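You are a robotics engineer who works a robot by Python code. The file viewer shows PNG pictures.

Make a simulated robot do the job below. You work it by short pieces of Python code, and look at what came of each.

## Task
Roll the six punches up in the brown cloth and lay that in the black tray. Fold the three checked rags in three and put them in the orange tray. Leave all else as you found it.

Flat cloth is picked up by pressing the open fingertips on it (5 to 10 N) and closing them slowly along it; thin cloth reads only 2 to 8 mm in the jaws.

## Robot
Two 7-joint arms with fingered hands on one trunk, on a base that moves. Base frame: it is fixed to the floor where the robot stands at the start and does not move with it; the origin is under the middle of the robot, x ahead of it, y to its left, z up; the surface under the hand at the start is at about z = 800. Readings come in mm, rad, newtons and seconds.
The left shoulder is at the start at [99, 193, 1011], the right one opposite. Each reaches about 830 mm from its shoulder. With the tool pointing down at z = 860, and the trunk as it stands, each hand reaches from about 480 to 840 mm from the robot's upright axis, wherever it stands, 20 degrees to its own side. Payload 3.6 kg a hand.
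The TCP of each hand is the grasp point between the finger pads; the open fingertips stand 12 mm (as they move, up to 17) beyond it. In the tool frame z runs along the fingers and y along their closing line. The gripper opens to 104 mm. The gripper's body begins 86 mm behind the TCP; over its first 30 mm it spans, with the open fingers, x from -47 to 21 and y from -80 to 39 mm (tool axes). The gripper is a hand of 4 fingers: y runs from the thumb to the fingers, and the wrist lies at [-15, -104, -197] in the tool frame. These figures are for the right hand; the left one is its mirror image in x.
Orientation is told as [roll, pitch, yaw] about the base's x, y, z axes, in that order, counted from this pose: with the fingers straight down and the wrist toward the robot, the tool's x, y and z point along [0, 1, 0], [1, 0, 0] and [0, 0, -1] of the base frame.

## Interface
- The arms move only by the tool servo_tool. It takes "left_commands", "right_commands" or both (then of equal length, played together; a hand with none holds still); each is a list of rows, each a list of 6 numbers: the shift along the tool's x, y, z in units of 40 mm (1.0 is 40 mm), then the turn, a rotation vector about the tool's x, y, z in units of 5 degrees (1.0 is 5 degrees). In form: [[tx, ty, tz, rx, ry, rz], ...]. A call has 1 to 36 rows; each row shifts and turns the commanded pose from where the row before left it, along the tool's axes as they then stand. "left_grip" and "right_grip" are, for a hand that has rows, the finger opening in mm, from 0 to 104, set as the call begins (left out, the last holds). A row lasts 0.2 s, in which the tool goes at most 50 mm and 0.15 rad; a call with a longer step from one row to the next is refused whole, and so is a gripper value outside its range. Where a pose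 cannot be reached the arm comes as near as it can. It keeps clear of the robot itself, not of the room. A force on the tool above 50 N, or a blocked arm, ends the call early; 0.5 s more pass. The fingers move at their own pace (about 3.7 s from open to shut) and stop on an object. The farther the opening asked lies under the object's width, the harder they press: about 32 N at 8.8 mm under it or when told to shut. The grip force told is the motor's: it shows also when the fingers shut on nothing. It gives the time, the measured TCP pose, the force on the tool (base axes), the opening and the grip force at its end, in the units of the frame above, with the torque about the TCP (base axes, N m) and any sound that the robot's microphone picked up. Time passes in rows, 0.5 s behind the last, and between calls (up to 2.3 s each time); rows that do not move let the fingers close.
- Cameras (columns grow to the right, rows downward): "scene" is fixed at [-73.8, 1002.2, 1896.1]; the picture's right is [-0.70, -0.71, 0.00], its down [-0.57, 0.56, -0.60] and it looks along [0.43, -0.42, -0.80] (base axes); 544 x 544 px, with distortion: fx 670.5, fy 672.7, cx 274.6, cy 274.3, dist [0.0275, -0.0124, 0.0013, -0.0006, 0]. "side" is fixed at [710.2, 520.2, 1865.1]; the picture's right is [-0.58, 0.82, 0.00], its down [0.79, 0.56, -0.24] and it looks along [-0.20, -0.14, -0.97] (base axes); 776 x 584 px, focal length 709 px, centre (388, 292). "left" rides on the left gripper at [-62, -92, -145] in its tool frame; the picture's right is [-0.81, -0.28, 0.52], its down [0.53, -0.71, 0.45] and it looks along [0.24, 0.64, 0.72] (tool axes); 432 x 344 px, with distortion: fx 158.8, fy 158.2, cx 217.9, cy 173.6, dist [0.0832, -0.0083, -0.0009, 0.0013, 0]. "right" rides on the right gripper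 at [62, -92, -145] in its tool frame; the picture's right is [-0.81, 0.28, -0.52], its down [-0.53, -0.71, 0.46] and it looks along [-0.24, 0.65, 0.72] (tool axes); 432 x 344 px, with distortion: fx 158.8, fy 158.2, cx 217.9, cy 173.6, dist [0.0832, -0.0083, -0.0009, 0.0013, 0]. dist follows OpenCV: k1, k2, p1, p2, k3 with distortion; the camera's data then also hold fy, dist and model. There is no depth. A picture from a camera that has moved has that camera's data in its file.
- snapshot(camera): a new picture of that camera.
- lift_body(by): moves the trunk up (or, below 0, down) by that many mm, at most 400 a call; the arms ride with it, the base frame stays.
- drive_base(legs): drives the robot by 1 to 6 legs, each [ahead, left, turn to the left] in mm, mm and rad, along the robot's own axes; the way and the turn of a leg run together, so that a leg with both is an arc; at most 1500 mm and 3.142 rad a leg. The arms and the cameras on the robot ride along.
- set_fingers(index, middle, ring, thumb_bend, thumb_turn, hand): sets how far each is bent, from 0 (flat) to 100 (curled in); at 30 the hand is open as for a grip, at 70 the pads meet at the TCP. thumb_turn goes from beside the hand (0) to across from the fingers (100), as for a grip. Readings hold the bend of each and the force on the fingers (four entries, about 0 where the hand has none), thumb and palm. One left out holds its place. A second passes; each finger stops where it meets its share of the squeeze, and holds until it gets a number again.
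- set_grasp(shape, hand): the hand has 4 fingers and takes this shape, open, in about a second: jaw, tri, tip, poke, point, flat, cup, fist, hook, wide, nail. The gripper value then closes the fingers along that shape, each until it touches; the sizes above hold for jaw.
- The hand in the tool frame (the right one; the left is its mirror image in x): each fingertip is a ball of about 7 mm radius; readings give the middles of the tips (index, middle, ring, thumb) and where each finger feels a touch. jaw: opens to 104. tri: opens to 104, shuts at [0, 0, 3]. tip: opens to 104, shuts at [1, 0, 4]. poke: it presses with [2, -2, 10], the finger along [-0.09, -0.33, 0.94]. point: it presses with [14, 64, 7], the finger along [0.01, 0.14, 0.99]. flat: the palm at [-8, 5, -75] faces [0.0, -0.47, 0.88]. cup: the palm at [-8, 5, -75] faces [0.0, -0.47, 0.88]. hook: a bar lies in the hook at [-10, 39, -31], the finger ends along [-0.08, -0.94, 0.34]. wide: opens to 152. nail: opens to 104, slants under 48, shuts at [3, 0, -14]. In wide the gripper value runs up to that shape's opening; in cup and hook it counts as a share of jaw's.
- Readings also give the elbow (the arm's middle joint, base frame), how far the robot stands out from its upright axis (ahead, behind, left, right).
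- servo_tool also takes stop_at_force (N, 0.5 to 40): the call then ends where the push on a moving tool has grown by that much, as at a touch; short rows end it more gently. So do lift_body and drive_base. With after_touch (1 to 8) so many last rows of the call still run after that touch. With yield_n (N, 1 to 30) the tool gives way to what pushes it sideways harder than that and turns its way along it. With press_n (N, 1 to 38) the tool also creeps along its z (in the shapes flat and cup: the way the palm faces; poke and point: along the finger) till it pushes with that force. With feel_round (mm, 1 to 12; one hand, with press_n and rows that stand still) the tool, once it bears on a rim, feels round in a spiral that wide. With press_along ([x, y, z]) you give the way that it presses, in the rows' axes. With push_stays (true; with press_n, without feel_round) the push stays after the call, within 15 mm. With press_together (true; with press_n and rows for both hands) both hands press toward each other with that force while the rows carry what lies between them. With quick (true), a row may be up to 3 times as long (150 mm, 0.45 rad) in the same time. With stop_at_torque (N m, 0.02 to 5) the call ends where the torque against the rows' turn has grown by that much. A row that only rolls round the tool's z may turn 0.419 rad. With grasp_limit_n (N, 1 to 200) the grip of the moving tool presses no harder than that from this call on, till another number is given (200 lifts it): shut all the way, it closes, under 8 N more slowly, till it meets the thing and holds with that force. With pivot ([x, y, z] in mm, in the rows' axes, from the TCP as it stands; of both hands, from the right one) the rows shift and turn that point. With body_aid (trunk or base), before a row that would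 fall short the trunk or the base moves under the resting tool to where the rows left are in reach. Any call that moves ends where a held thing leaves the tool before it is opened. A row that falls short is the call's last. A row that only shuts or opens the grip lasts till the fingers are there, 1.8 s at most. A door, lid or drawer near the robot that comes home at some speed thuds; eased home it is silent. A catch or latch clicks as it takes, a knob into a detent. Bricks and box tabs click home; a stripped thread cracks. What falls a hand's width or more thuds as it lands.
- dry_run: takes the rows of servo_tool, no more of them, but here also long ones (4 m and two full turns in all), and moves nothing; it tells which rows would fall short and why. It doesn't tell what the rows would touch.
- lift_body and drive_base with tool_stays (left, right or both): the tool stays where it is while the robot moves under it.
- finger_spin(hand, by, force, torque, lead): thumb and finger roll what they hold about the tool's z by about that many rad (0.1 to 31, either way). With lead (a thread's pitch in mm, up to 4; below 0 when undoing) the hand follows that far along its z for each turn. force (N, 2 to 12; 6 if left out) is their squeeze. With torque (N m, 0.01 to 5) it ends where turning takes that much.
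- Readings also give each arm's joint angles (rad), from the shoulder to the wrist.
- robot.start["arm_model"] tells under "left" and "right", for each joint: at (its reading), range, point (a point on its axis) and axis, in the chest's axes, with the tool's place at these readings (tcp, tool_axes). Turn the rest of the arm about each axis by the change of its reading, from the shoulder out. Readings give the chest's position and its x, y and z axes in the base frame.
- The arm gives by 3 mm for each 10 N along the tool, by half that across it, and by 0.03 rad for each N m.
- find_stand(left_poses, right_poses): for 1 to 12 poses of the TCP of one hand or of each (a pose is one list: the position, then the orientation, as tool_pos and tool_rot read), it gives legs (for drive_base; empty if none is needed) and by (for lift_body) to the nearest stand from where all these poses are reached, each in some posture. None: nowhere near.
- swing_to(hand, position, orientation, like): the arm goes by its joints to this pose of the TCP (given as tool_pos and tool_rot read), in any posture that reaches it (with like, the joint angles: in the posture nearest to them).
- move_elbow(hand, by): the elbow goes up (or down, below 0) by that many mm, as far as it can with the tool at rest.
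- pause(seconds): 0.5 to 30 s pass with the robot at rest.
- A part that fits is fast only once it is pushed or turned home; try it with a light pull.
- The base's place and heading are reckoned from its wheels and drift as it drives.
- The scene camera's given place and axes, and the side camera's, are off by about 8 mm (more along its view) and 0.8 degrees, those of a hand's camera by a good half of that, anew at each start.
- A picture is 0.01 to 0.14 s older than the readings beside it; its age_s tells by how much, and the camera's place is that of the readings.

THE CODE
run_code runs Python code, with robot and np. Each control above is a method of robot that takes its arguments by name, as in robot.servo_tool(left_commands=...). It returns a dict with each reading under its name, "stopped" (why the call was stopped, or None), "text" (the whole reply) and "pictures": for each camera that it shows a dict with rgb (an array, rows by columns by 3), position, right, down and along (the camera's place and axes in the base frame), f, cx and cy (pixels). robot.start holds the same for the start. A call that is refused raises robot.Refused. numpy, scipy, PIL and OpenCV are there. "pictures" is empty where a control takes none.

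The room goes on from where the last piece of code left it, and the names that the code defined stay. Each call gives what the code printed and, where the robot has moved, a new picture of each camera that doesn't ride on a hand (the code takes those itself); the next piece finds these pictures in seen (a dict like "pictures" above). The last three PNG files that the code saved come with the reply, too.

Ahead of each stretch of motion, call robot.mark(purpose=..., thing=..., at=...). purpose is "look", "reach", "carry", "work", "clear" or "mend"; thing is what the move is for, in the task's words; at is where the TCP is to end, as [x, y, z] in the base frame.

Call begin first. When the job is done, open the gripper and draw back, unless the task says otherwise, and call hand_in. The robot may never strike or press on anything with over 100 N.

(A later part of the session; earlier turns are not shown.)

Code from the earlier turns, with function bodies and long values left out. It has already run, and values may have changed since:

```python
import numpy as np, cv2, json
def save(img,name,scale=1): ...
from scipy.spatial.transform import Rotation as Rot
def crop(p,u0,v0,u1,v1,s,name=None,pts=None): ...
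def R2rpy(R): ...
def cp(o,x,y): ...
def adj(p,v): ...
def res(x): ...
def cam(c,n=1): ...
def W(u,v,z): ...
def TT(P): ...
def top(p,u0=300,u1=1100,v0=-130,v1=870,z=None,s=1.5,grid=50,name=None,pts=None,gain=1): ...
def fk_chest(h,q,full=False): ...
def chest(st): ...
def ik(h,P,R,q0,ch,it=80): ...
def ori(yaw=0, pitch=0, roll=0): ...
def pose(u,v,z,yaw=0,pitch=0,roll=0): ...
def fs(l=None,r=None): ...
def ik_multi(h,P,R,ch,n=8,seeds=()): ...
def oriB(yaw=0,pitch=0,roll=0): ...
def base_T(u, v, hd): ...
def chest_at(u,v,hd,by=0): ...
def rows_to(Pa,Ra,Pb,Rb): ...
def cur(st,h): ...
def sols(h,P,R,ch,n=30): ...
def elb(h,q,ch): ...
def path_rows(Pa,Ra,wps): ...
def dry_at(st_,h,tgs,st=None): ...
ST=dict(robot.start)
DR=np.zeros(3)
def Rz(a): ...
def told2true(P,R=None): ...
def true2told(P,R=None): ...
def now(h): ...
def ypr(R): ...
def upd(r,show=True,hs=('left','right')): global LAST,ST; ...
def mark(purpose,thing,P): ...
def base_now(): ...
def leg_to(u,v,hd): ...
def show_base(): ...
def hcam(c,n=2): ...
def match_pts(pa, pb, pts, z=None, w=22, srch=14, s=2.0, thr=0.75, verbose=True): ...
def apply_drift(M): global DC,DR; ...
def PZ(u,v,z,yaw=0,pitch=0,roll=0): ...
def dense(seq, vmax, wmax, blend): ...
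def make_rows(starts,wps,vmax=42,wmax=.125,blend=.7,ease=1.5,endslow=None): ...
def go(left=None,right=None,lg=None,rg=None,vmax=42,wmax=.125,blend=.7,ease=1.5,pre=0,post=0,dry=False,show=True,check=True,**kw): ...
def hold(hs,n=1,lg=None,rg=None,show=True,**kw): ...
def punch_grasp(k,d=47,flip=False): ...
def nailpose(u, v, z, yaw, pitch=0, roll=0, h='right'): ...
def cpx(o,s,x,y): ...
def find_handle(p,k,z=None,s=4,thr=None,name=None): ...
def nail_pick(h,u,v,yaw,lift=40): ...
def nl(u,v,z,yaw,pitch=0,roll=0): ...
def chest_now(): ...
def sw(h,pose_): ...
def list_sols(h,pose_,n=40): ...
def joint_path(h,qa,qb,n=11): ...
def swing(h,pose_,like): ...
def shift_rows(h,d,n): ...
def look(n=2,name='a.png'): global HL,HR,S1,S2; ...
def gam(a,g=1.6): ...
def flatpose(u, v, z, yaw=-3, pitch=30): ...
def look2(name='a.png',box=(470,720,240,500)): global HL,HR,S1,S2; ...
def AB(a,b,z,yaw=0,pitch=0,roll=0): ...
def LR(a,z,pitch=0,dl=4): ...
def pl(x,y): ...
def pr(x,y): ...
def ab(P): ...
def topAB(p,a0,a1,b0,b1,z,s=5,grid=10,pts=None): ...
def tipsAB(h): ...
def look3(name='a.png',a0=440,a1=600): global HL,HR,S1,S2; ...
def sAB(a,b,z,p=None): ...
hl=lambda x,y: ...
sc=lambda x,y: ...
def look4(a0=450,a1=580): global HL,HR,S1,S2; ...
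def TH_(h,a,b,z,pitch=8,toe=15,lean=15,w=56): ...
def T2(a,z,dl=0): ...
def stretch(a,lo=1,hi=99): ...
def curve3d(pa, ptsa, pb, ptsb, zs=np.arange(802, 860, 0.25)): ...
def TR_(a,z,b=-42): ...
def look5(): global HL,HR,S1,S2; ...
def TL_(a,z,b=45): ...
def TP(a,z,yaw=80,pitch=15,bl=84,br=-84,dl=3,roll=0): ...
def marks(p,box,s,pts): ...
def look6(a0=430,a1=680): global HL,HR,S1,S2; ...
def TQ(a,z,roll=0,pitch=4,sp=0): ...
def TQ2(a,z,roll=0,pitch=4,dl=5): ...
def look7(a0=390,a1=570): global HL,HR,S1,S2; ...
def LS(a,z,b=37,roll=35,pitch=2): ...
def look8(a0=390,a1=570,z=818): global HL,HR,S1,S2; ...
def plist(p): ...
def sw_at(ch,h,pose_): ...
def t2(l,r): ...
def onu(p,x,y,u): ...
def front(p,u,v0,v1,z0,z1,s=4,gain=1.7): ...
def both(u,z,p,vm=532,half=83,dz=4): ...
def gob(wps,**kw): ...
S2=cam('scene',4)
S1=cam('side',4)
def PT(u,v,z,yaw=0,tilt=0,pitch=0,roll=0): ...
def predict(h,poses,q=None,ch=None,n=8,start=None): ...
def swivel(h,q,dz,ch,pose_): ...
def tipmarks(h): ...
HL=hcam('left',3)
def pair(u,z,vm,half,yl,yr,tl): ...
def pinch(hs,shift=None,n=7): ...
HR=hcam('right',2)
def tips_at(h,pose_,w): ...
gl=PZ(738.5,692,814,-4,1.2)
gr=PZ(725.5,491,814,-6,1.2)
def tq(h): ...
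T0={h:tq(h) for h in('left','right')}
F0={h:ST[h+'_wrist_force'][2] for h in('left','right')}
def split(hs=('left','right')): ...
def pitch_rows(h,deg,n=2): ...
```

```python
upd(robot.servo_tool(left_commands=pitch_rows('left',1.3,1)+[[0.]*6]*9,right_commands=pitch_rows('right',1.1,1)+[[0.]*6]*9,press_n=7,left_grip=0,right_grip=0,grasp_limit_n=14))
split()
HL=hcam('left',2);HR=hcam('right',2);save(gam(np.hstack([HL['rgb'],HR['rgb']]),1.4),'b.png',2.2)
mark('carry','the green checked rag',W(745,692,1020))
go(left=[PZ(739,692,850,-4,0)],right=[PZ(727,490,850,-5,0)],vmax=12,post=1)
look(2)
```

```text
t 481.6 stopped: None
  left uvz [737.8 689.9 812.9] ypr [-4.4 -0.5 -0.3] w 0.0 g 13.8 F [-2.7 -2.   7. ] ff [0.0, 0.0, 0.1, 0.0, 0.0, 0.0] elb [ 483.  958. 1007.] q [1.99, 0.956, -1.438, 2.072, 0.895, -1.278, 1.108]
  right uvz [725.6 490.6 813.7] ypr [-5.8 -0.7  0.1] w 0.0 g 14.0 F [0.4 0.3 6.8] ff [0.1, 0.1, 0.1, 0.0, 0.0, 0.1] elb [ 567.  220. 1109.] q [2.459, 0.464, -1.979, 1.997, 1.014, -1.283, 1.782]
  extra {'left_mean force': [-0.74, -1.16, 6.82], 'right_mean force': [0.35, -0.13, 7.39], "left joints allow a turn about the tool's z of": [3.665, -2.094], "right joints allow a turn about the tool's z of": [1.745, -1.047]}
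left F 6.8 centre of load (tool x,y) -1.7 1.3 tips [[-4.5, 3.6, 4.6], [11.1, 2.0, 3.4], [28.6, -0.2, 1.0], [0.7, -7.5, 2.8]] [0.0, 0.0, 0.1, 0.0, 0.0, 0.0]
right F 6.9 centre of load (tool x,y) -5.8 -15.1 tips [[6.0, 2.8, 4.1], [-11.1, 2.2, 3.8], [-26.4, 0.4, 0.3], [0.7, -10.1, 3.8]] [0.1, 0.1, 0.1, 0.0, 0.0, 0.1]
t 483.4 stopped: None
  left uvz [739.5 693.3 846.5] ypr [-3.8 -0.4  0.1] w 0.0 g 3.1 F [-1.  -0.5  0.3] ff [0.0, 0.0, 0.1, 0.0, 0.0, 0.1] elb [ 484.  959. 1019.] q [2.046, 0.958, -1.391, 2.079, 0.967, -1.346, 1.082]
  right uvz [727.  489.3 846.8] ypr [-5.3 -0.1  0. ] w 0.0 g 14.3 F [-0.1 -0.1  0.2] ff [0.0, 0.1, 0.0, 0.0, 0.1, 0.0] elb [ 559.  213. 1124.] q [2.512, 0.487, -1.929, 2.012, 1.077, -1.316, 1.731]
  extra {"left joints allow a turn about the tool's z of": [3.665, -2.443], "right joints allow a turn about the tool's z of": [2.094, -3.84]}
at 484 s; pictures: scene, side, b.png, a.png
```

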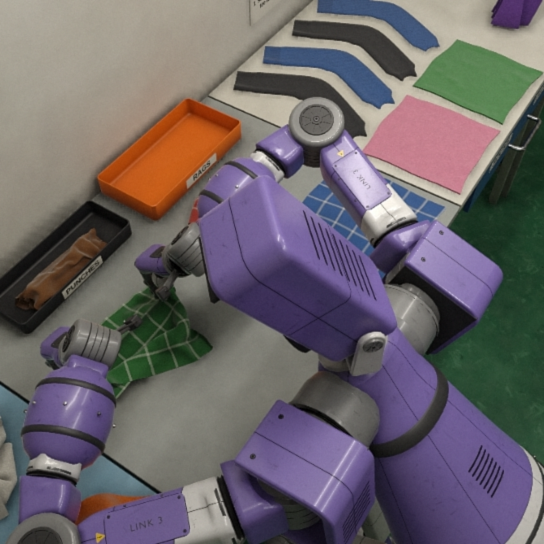

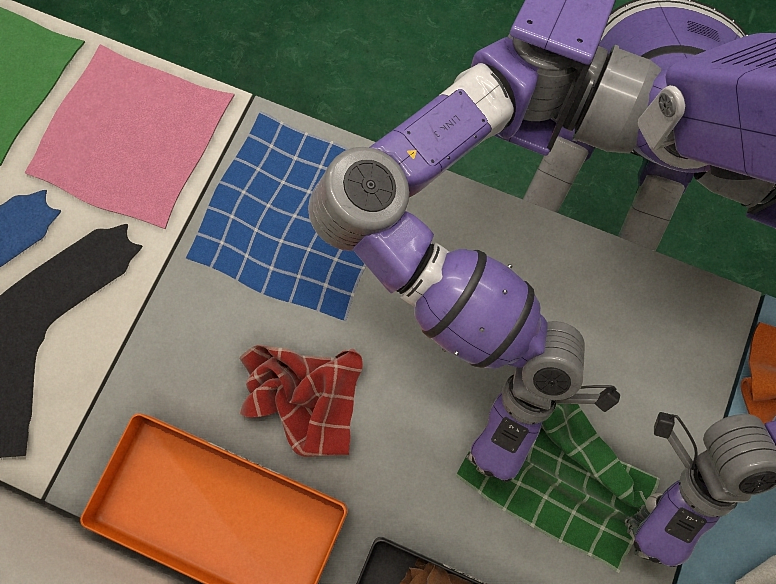

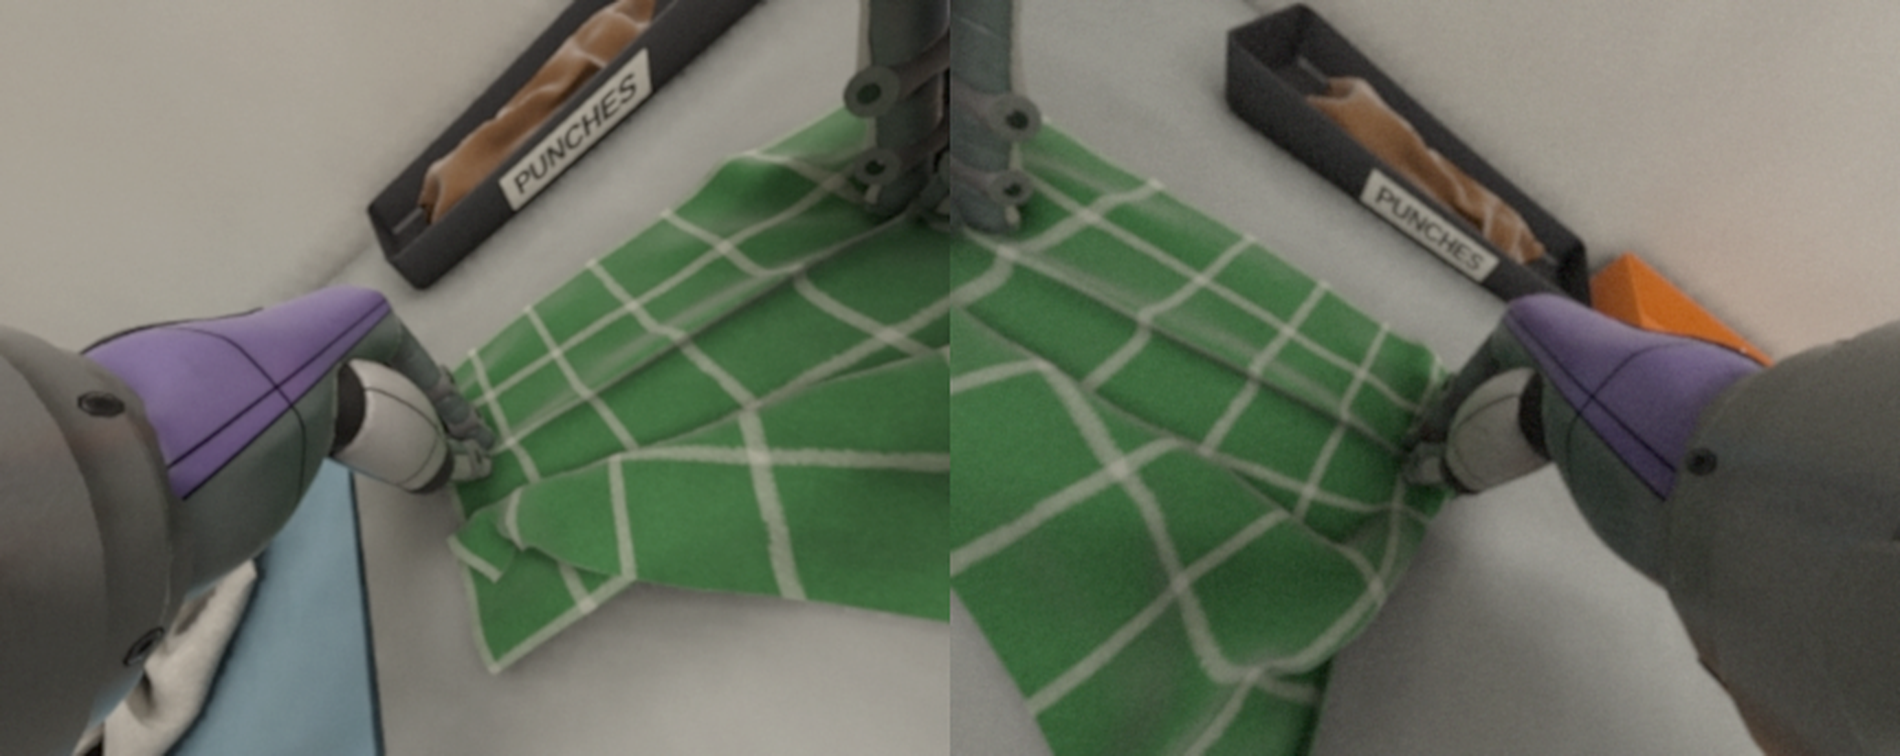

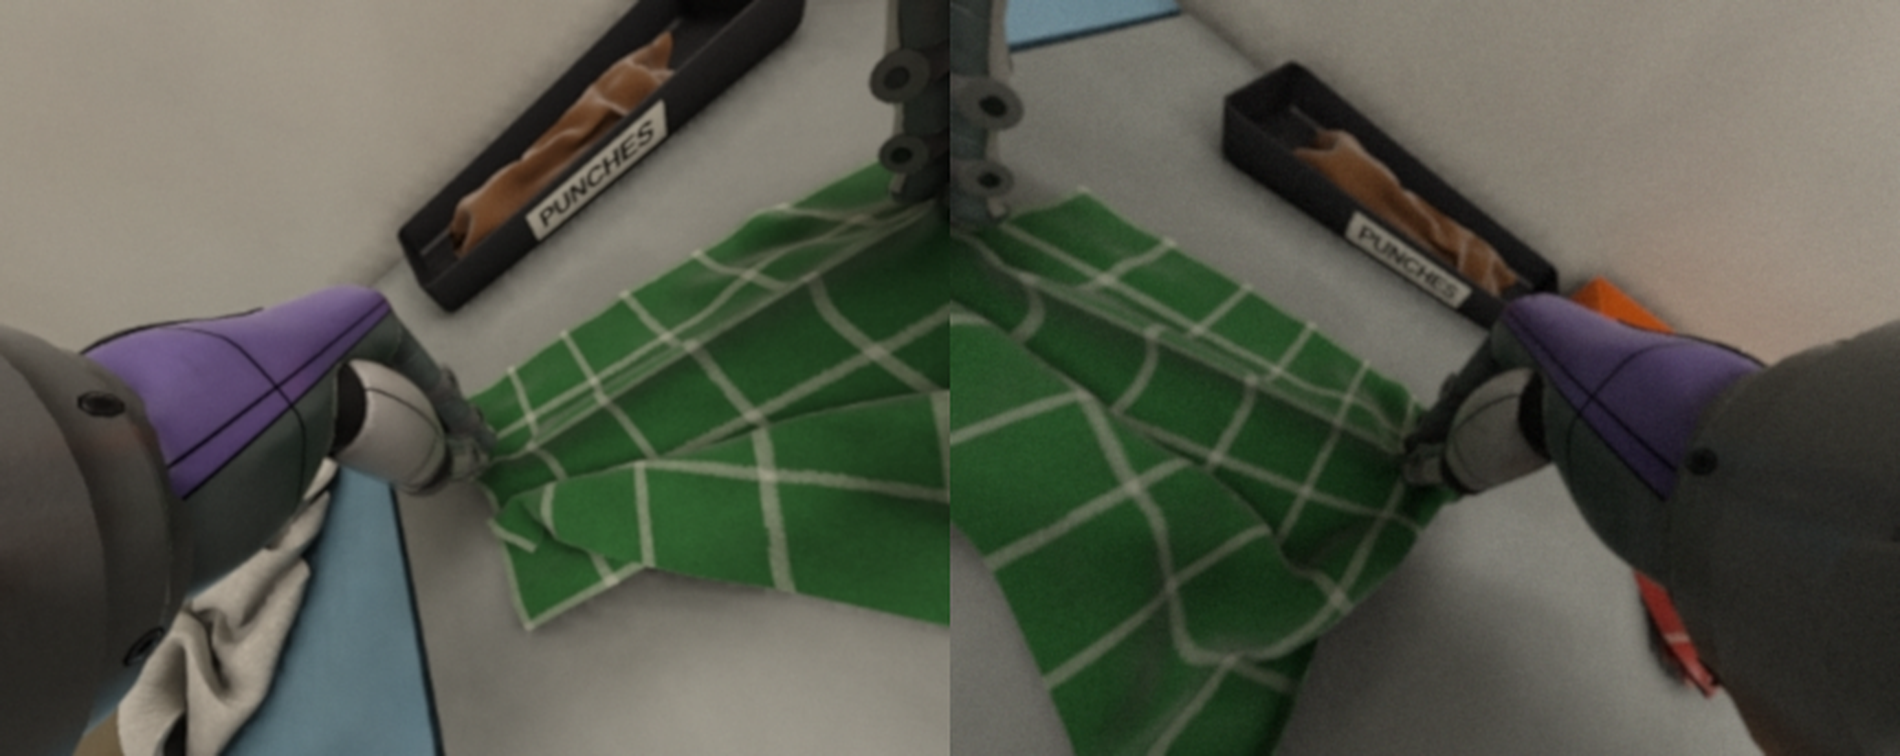

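```python
look(4)
print(t2((527,453),(1003,260)),t2((598,400),(1152,328)),t2((690,342),(1252,378)))
print(ST['left_fingertips'],ST['right_fingertips'])
save(np.hstack([gam(crop(HL,185,165,285,255,9),1.5),gam(crop(HR,0,60,100,150,9),1.5)]),'b.png')
```

```text
(array([726., 672., 837.]), array([2.1, 2.1])) (array([733., 628., 828.]), array([0.7, 0.7])) (array([727., 582., 837.]), array([0.1, 0.1]))
[[-6.1, 3.8, 4.0], [11.4, 2.9, 3.9], [28.4, 4.1, 0.8], [2.5, -1.3, 1.6]] [[6.0, 2.8, 4.1], [-11.1, 2.2, 3.8], [-26.4, 0.4, 0.3], [-0.5, -9.9, 3.8]]
at 484 s; pictures: a.png, b.png
```

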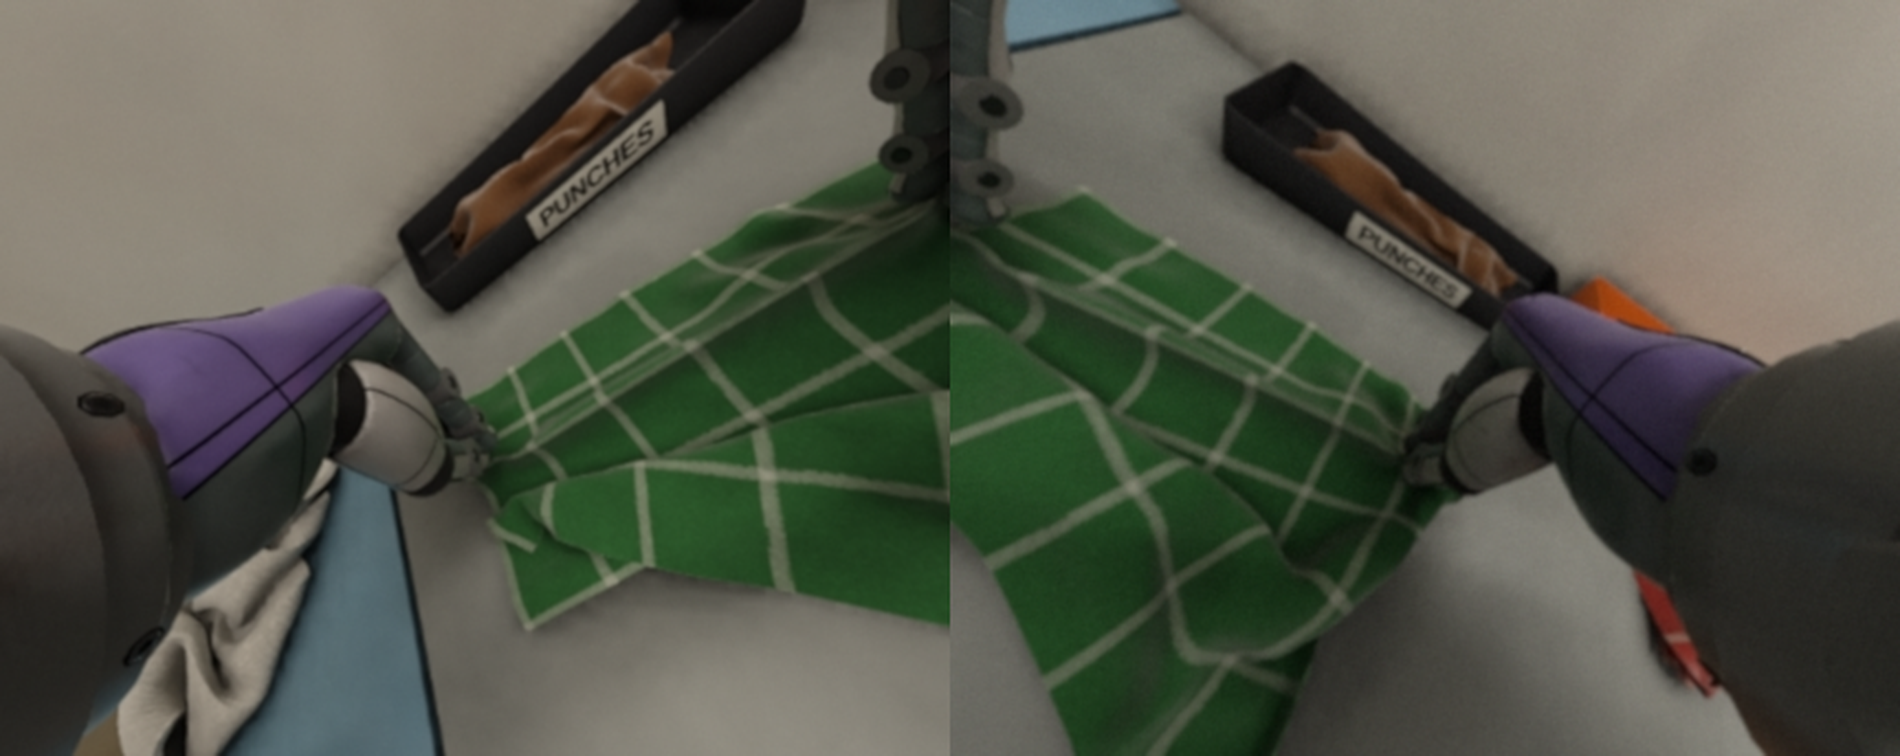

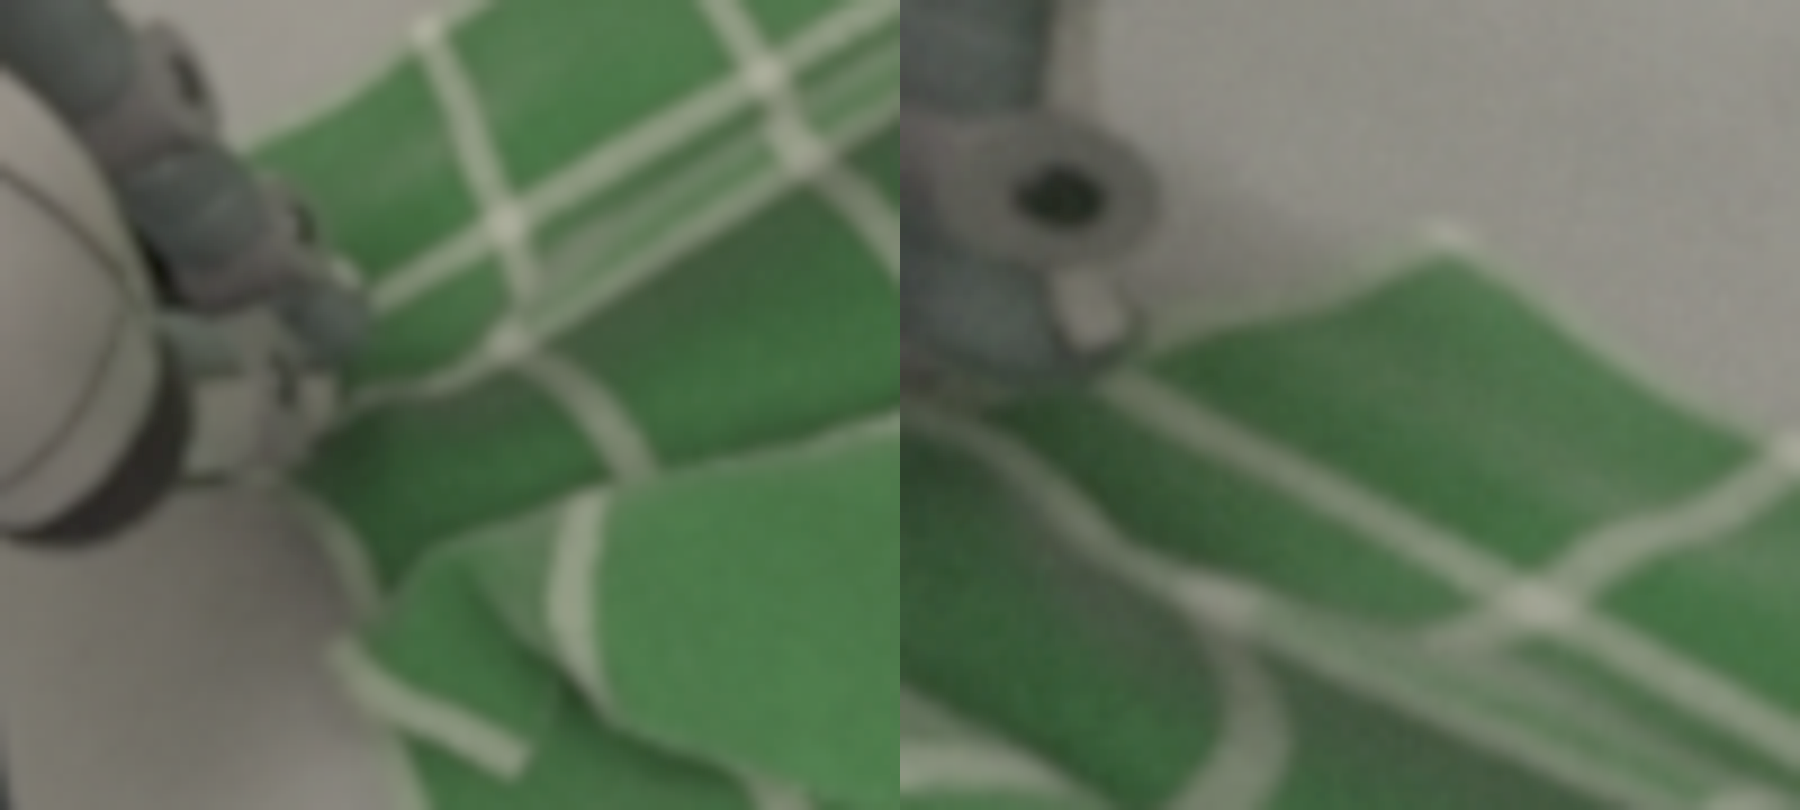

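```python
go(left=[PZ(742,692,885,-3,0)],right=[PZ(732,490,885,-3,0)],vmax=14,post=1)
look(2)
print(ST['left_fingertips'])
```

```text
t 485.3 stopped: None
  left uvz [741.8 692.3 885. ] ypr [-3.3  0.1  0.4] w 0.0 g 2.7 F [-1.  -0.2  0.2] ff [0.1, 0.1, 0.0, 0.1, 0.0, 0.0] elb [ 489.  955. 1033.] q [2.115, 0.941, -1.342, 2.066, 1.042, -1.421, 1.059]
  right uvz [732.  490.9 884.7] ypr [-2.9 -0.1 -0. ] w 0.0 g 13.7 F [-0.3 -0.3 -0.2] ff [0.1, 0.0, 0.0, 0.1, 0.0, 0.1] elb [ 551.  209. 1144.] q [2.585, 0.503, -1.89, 1.99, 1.175, -1.304, 1.623]
  extra {"left joints allow a turn about the tool's z of": [3.491, -2.269], "right joints allow a turn about the tool's z of": [2.269, -3.84]}
[[-6.7, 0.1, 4.6], [10.7, 3.0, 3.8], [27.7, 4.1, 0.5], [2.4, -6.4, 0.8]]
at 485 s; pictures: scene, side, a.png
```

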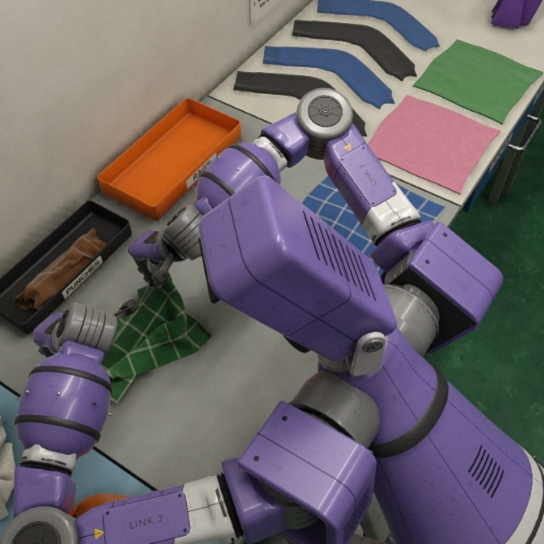

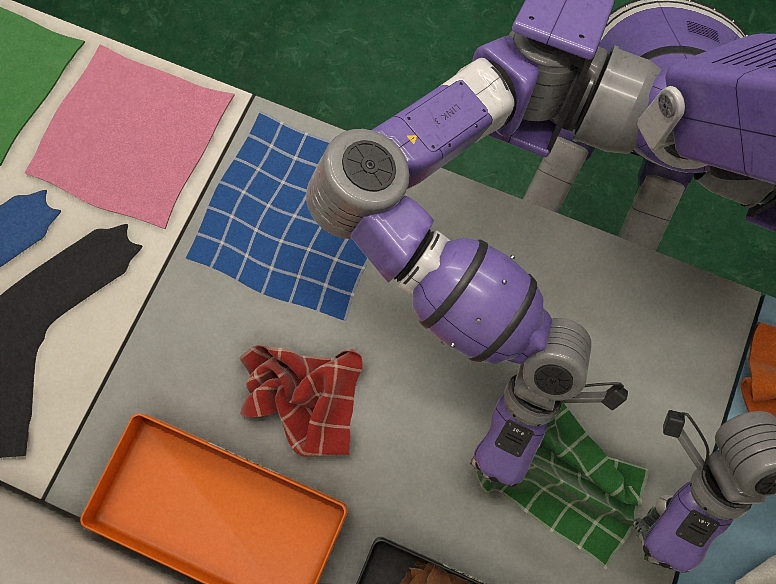

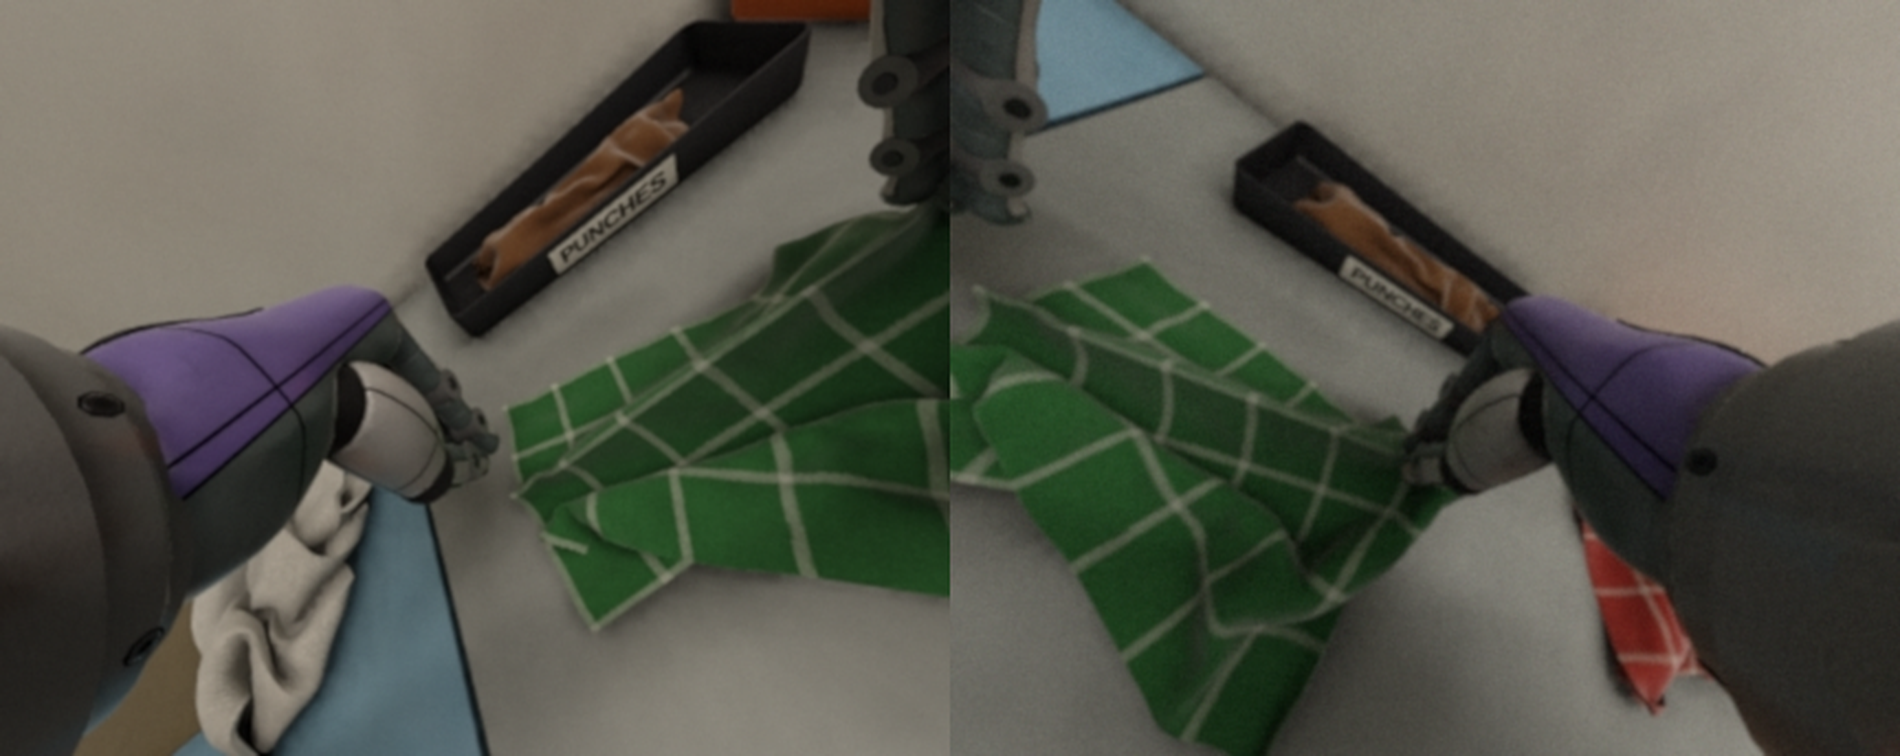

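```python
look(4)
print(t2((513,495),(978,290)),t2((565,466),(1075,328)),t2((622,420),(1165,362)),t2((703,366),(1253,397)))
print('overlap fold',t2((597,497),(1040,375)),t2((680,470),(1137,432)))
save(np.hstack([top(S1,640,820,600,740,z=820,s=4.6,grid=10,gain=1.3),top(HL,640,820,600,740,z=820,s=4.6,grid=10,gain=1.3),top(HR,640,820,600,740,z=820,s=4.6,grid=10,gain=1.3)]),'b.png')
```

```text
(array([736., 706., 820.]), array([0.4, 0.4])) (array([731., 665., 831.]), array([1.6, 1.6])) (array([729., 623., 845.]), array([0.5, 0.5])) (array([726., 580., 858.]), array([0.9, 0.9]))
overlap fold (array([707., 658., 830.]), array([0.3, 0.3])) (array([700., 616., 827.]), array([0.6, 0.6]))
at 485 s; pictures: a.png, b.png
```

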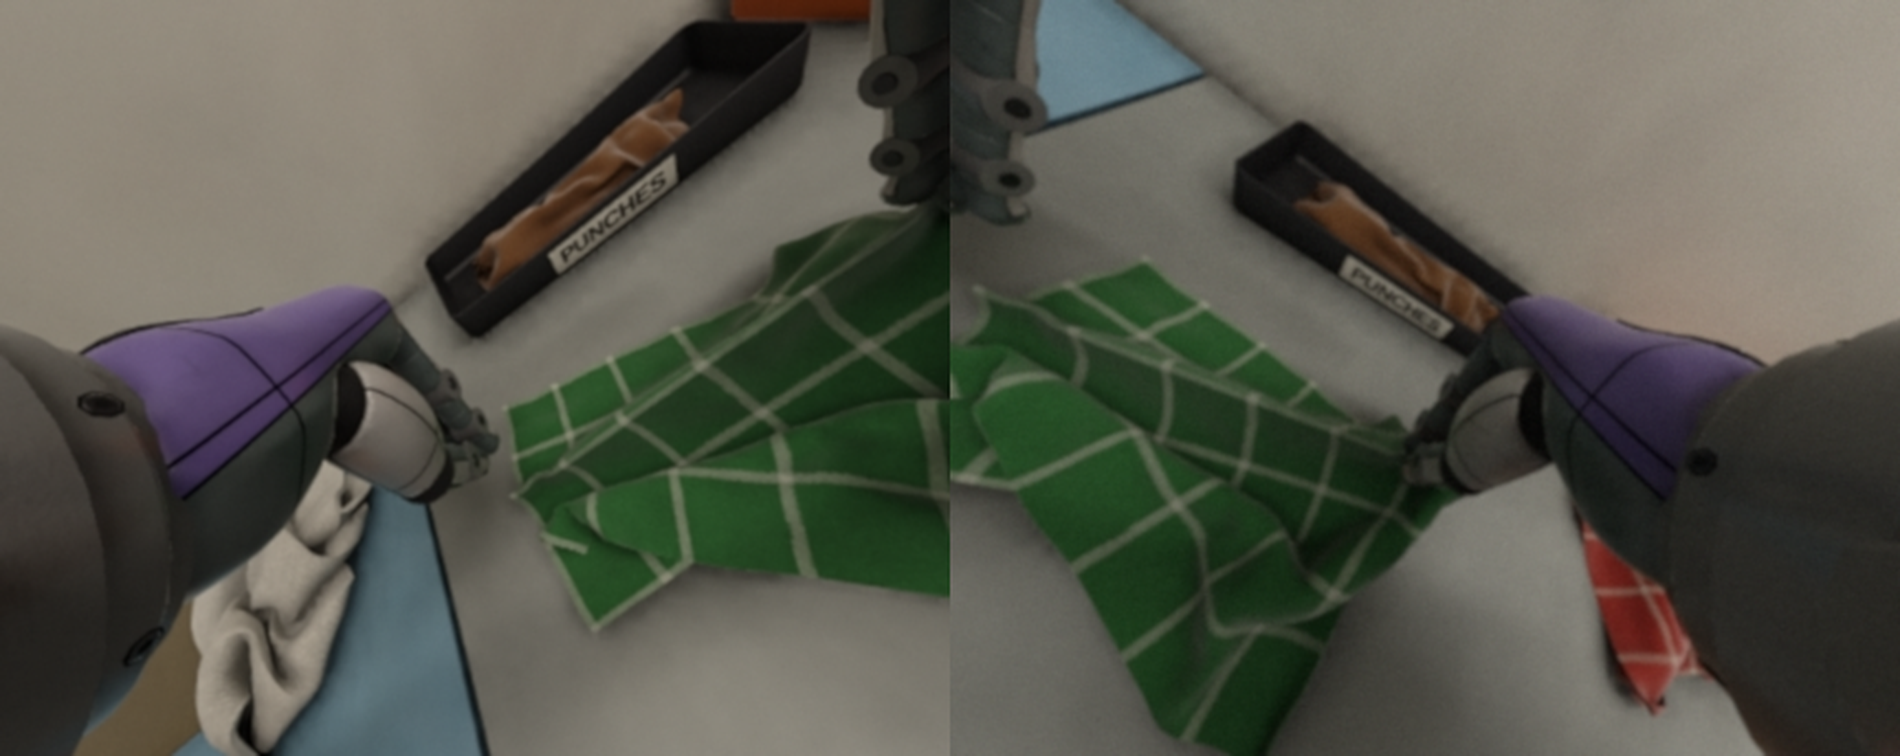

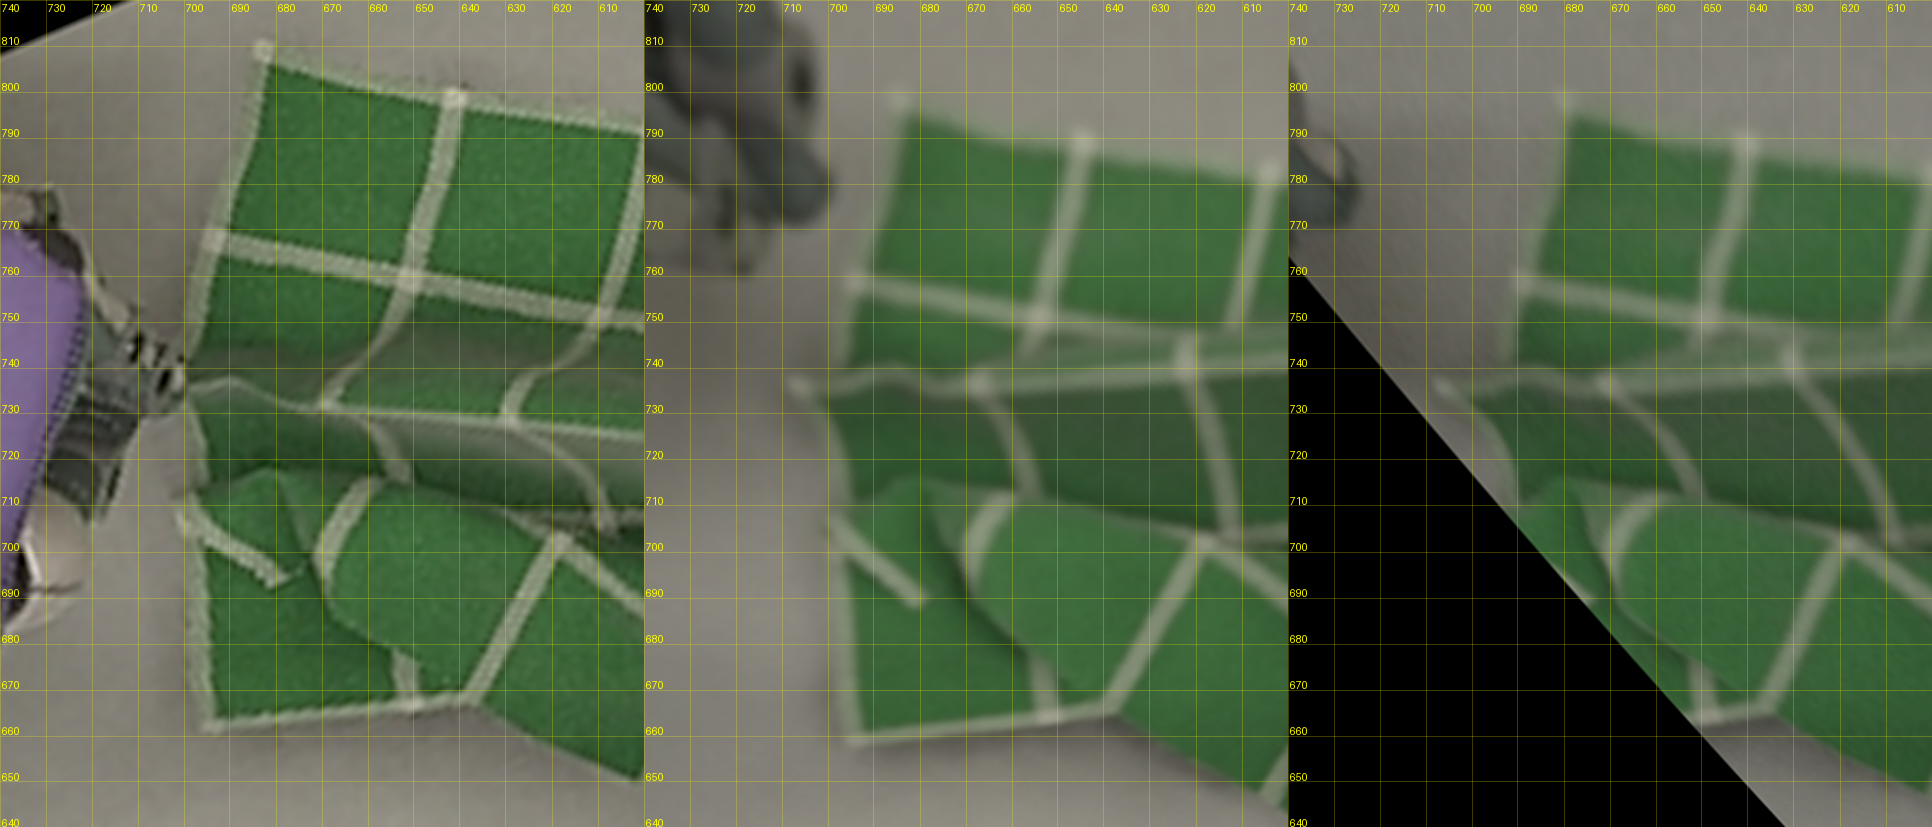

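```python
mark('mend','the left end of the fold in the green rag',W(736,675,815))
go(left=[PZ(746,680,860,0,0),PZ(745,676,826,0,0),PZ(736.5,675,815,0,0)],lg=26,vmax=14,blend=.4,post=1,show=False)
hold(['left'],6,lg=0,grasp_limit_n=14)
print(ST['left_fingertips'])
mark('carry','the green checked rag',W(745,680,1020))
go(left=[PZ(735,686,850,0,0),PZ(734,689,885,0,0)],vmax=16,post=1)
print(ST['left_fingertips'])
look(2)
```

```text
t 489.9 stopped: None
  left uvz [736.8 674.3 815.1] ypr [ 0.4 -0.  -0.1] w 0.0 g 14.0 F [-1.2 -0.8  0.9] ff [0.1, 0.0, 0.1, 0.0, 0.0, 0.0] elb [ 497.  945. 1004.] q [2.005, 0.894, -1.442, 2.091, 0.853, -1.381, 1.241]
  extra {'left_mean force': [-0.96, -0.92, 0.92], 'right_mean force': [-0.24, -0.07, -0.34], "left joints allow a turn about the tool's z of": [3.665, -2.269]}
[[-11.3, 1.5, 3.7], [11.3, -0.3, 5.8], [27.9, 0.1, 0.2], [-0.6, -7.9, 2.9]]
t 491.7 stopped: None
  left uvz [733.9 688.1 884.9] ypr [-0.2 -0.1 -0.2] w 0.0 g 14.0 F [-1.2 -2.5 -0.2] ff [0.0, 0.0, 0.1, 0.0, 0.0, 0.0] elb [ 491.  954. 1036.] q [2.117, 0.932, -1.354, 2.1, 1.025, -1.457, 1.15]
  extra {"left joints allow a turn about the tool's z of": [3.665, -2.443]}
[[-11.3, 1.5, 3.7], [11.3, -0.3, 5.8], [27.9, 0.1, 0.2], [-0.6, -7.9, 2.9]]
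at 492 s; pictures: scene, side, a.png
```

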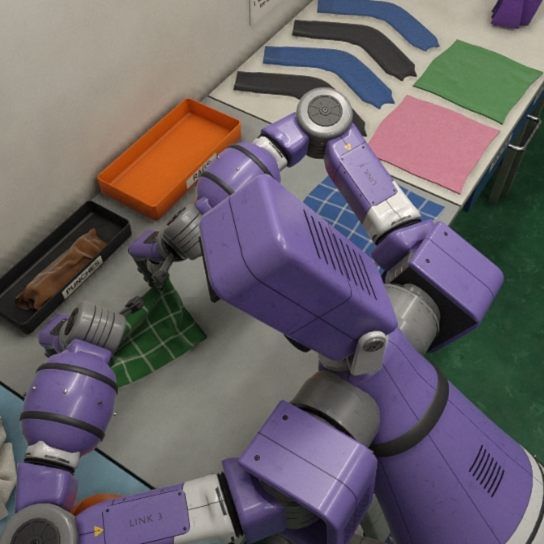

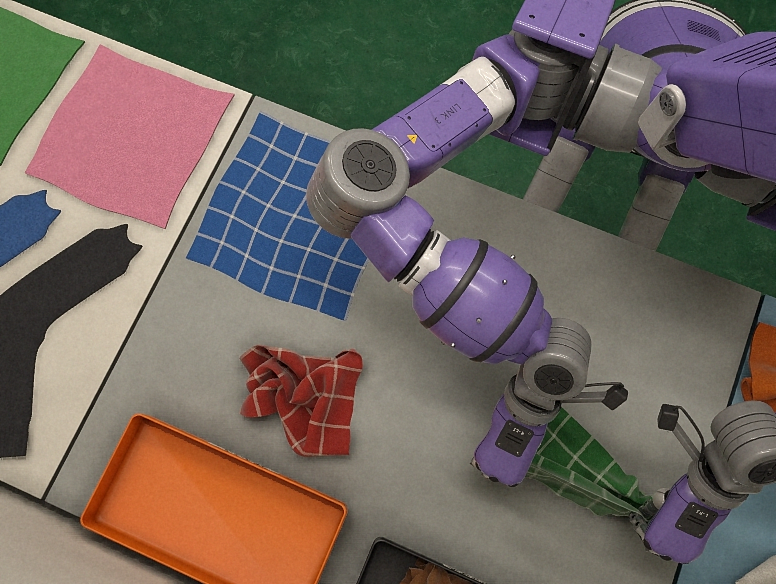

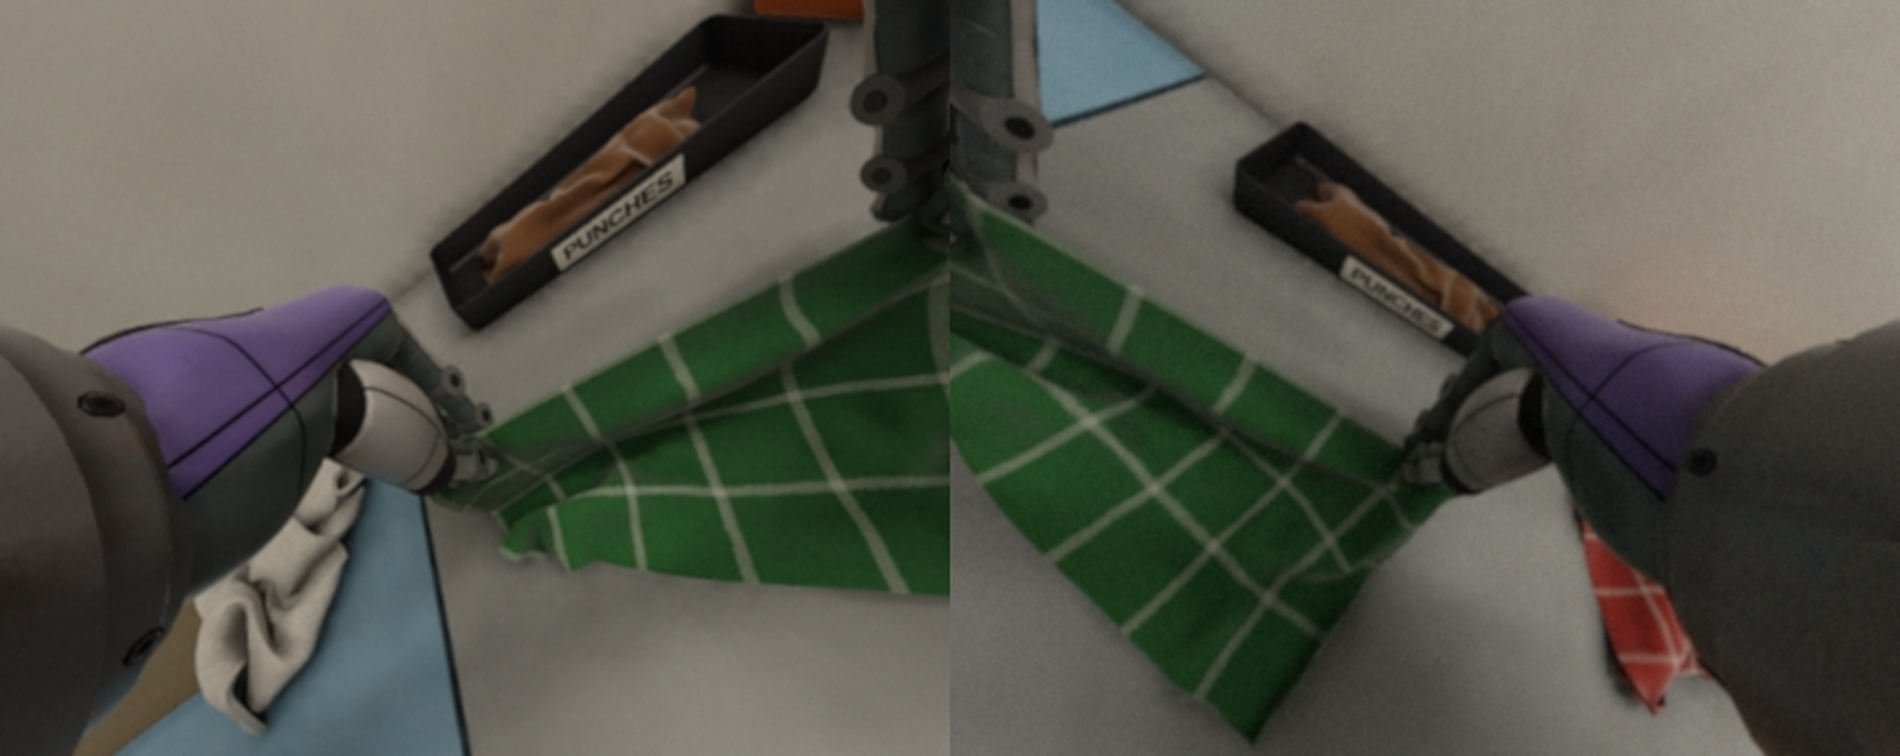

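```python
go(left=[PT(745,680,950,0,6),PT(790,655,1030,0,16)],right=[PT(745,486,950,0,6),PT(790,461,1030,0,16)],vmax=26,post=2)
look(2)
save(np.hstack([front(HL,785,400,720,820,1060,s=2.8),front(HR,785,400,720,820,1060,s=2.8)]),'b.png')
save(gam(crop(S2,0,150,220,370,4),1.5),'c.png')
```

```text
t 494.2 stopped: None
  left uvz [ 789.6  655.3 1030.6] ypr [-0.  16.3 -0.2] w 0.0 g 14.0 F [-1.4 -1.2 -0.3] ff [0.0, 0.0, 0.0, 0.2, 0.1, 0.0] elb [ 522.  917. 1087.] q [2.337, 0.77, -1.255, 1.955, 0.97, -1.529, 1.11]
  right uvz [ 789.3  460.1 1030.5] ypr [ 0.3 15.9 -0.1] w 0.0 g 13.6 F [-0.8  0.5 -0.3] ff [0.0, 0.0, 0.1, 0.1, 0.0, 0.0] elb [ 525.  178. 1165.] q [2.669, 0.616, -1.665, 1.897, 1.101, -1.363, 1.342]
  extra {'left_mean force': [-1.04, -1.36, -0.19], 'right_mean force': [-0.88, 0.23, -0.24], "left joints allow a turn about the tool's z of": [2.793, -2.443], "right joints allow a turn about the tool's z of": [2.443, -2.618]}
at 496 s; pictures: scene, side, a.png, b.png, c.png
```

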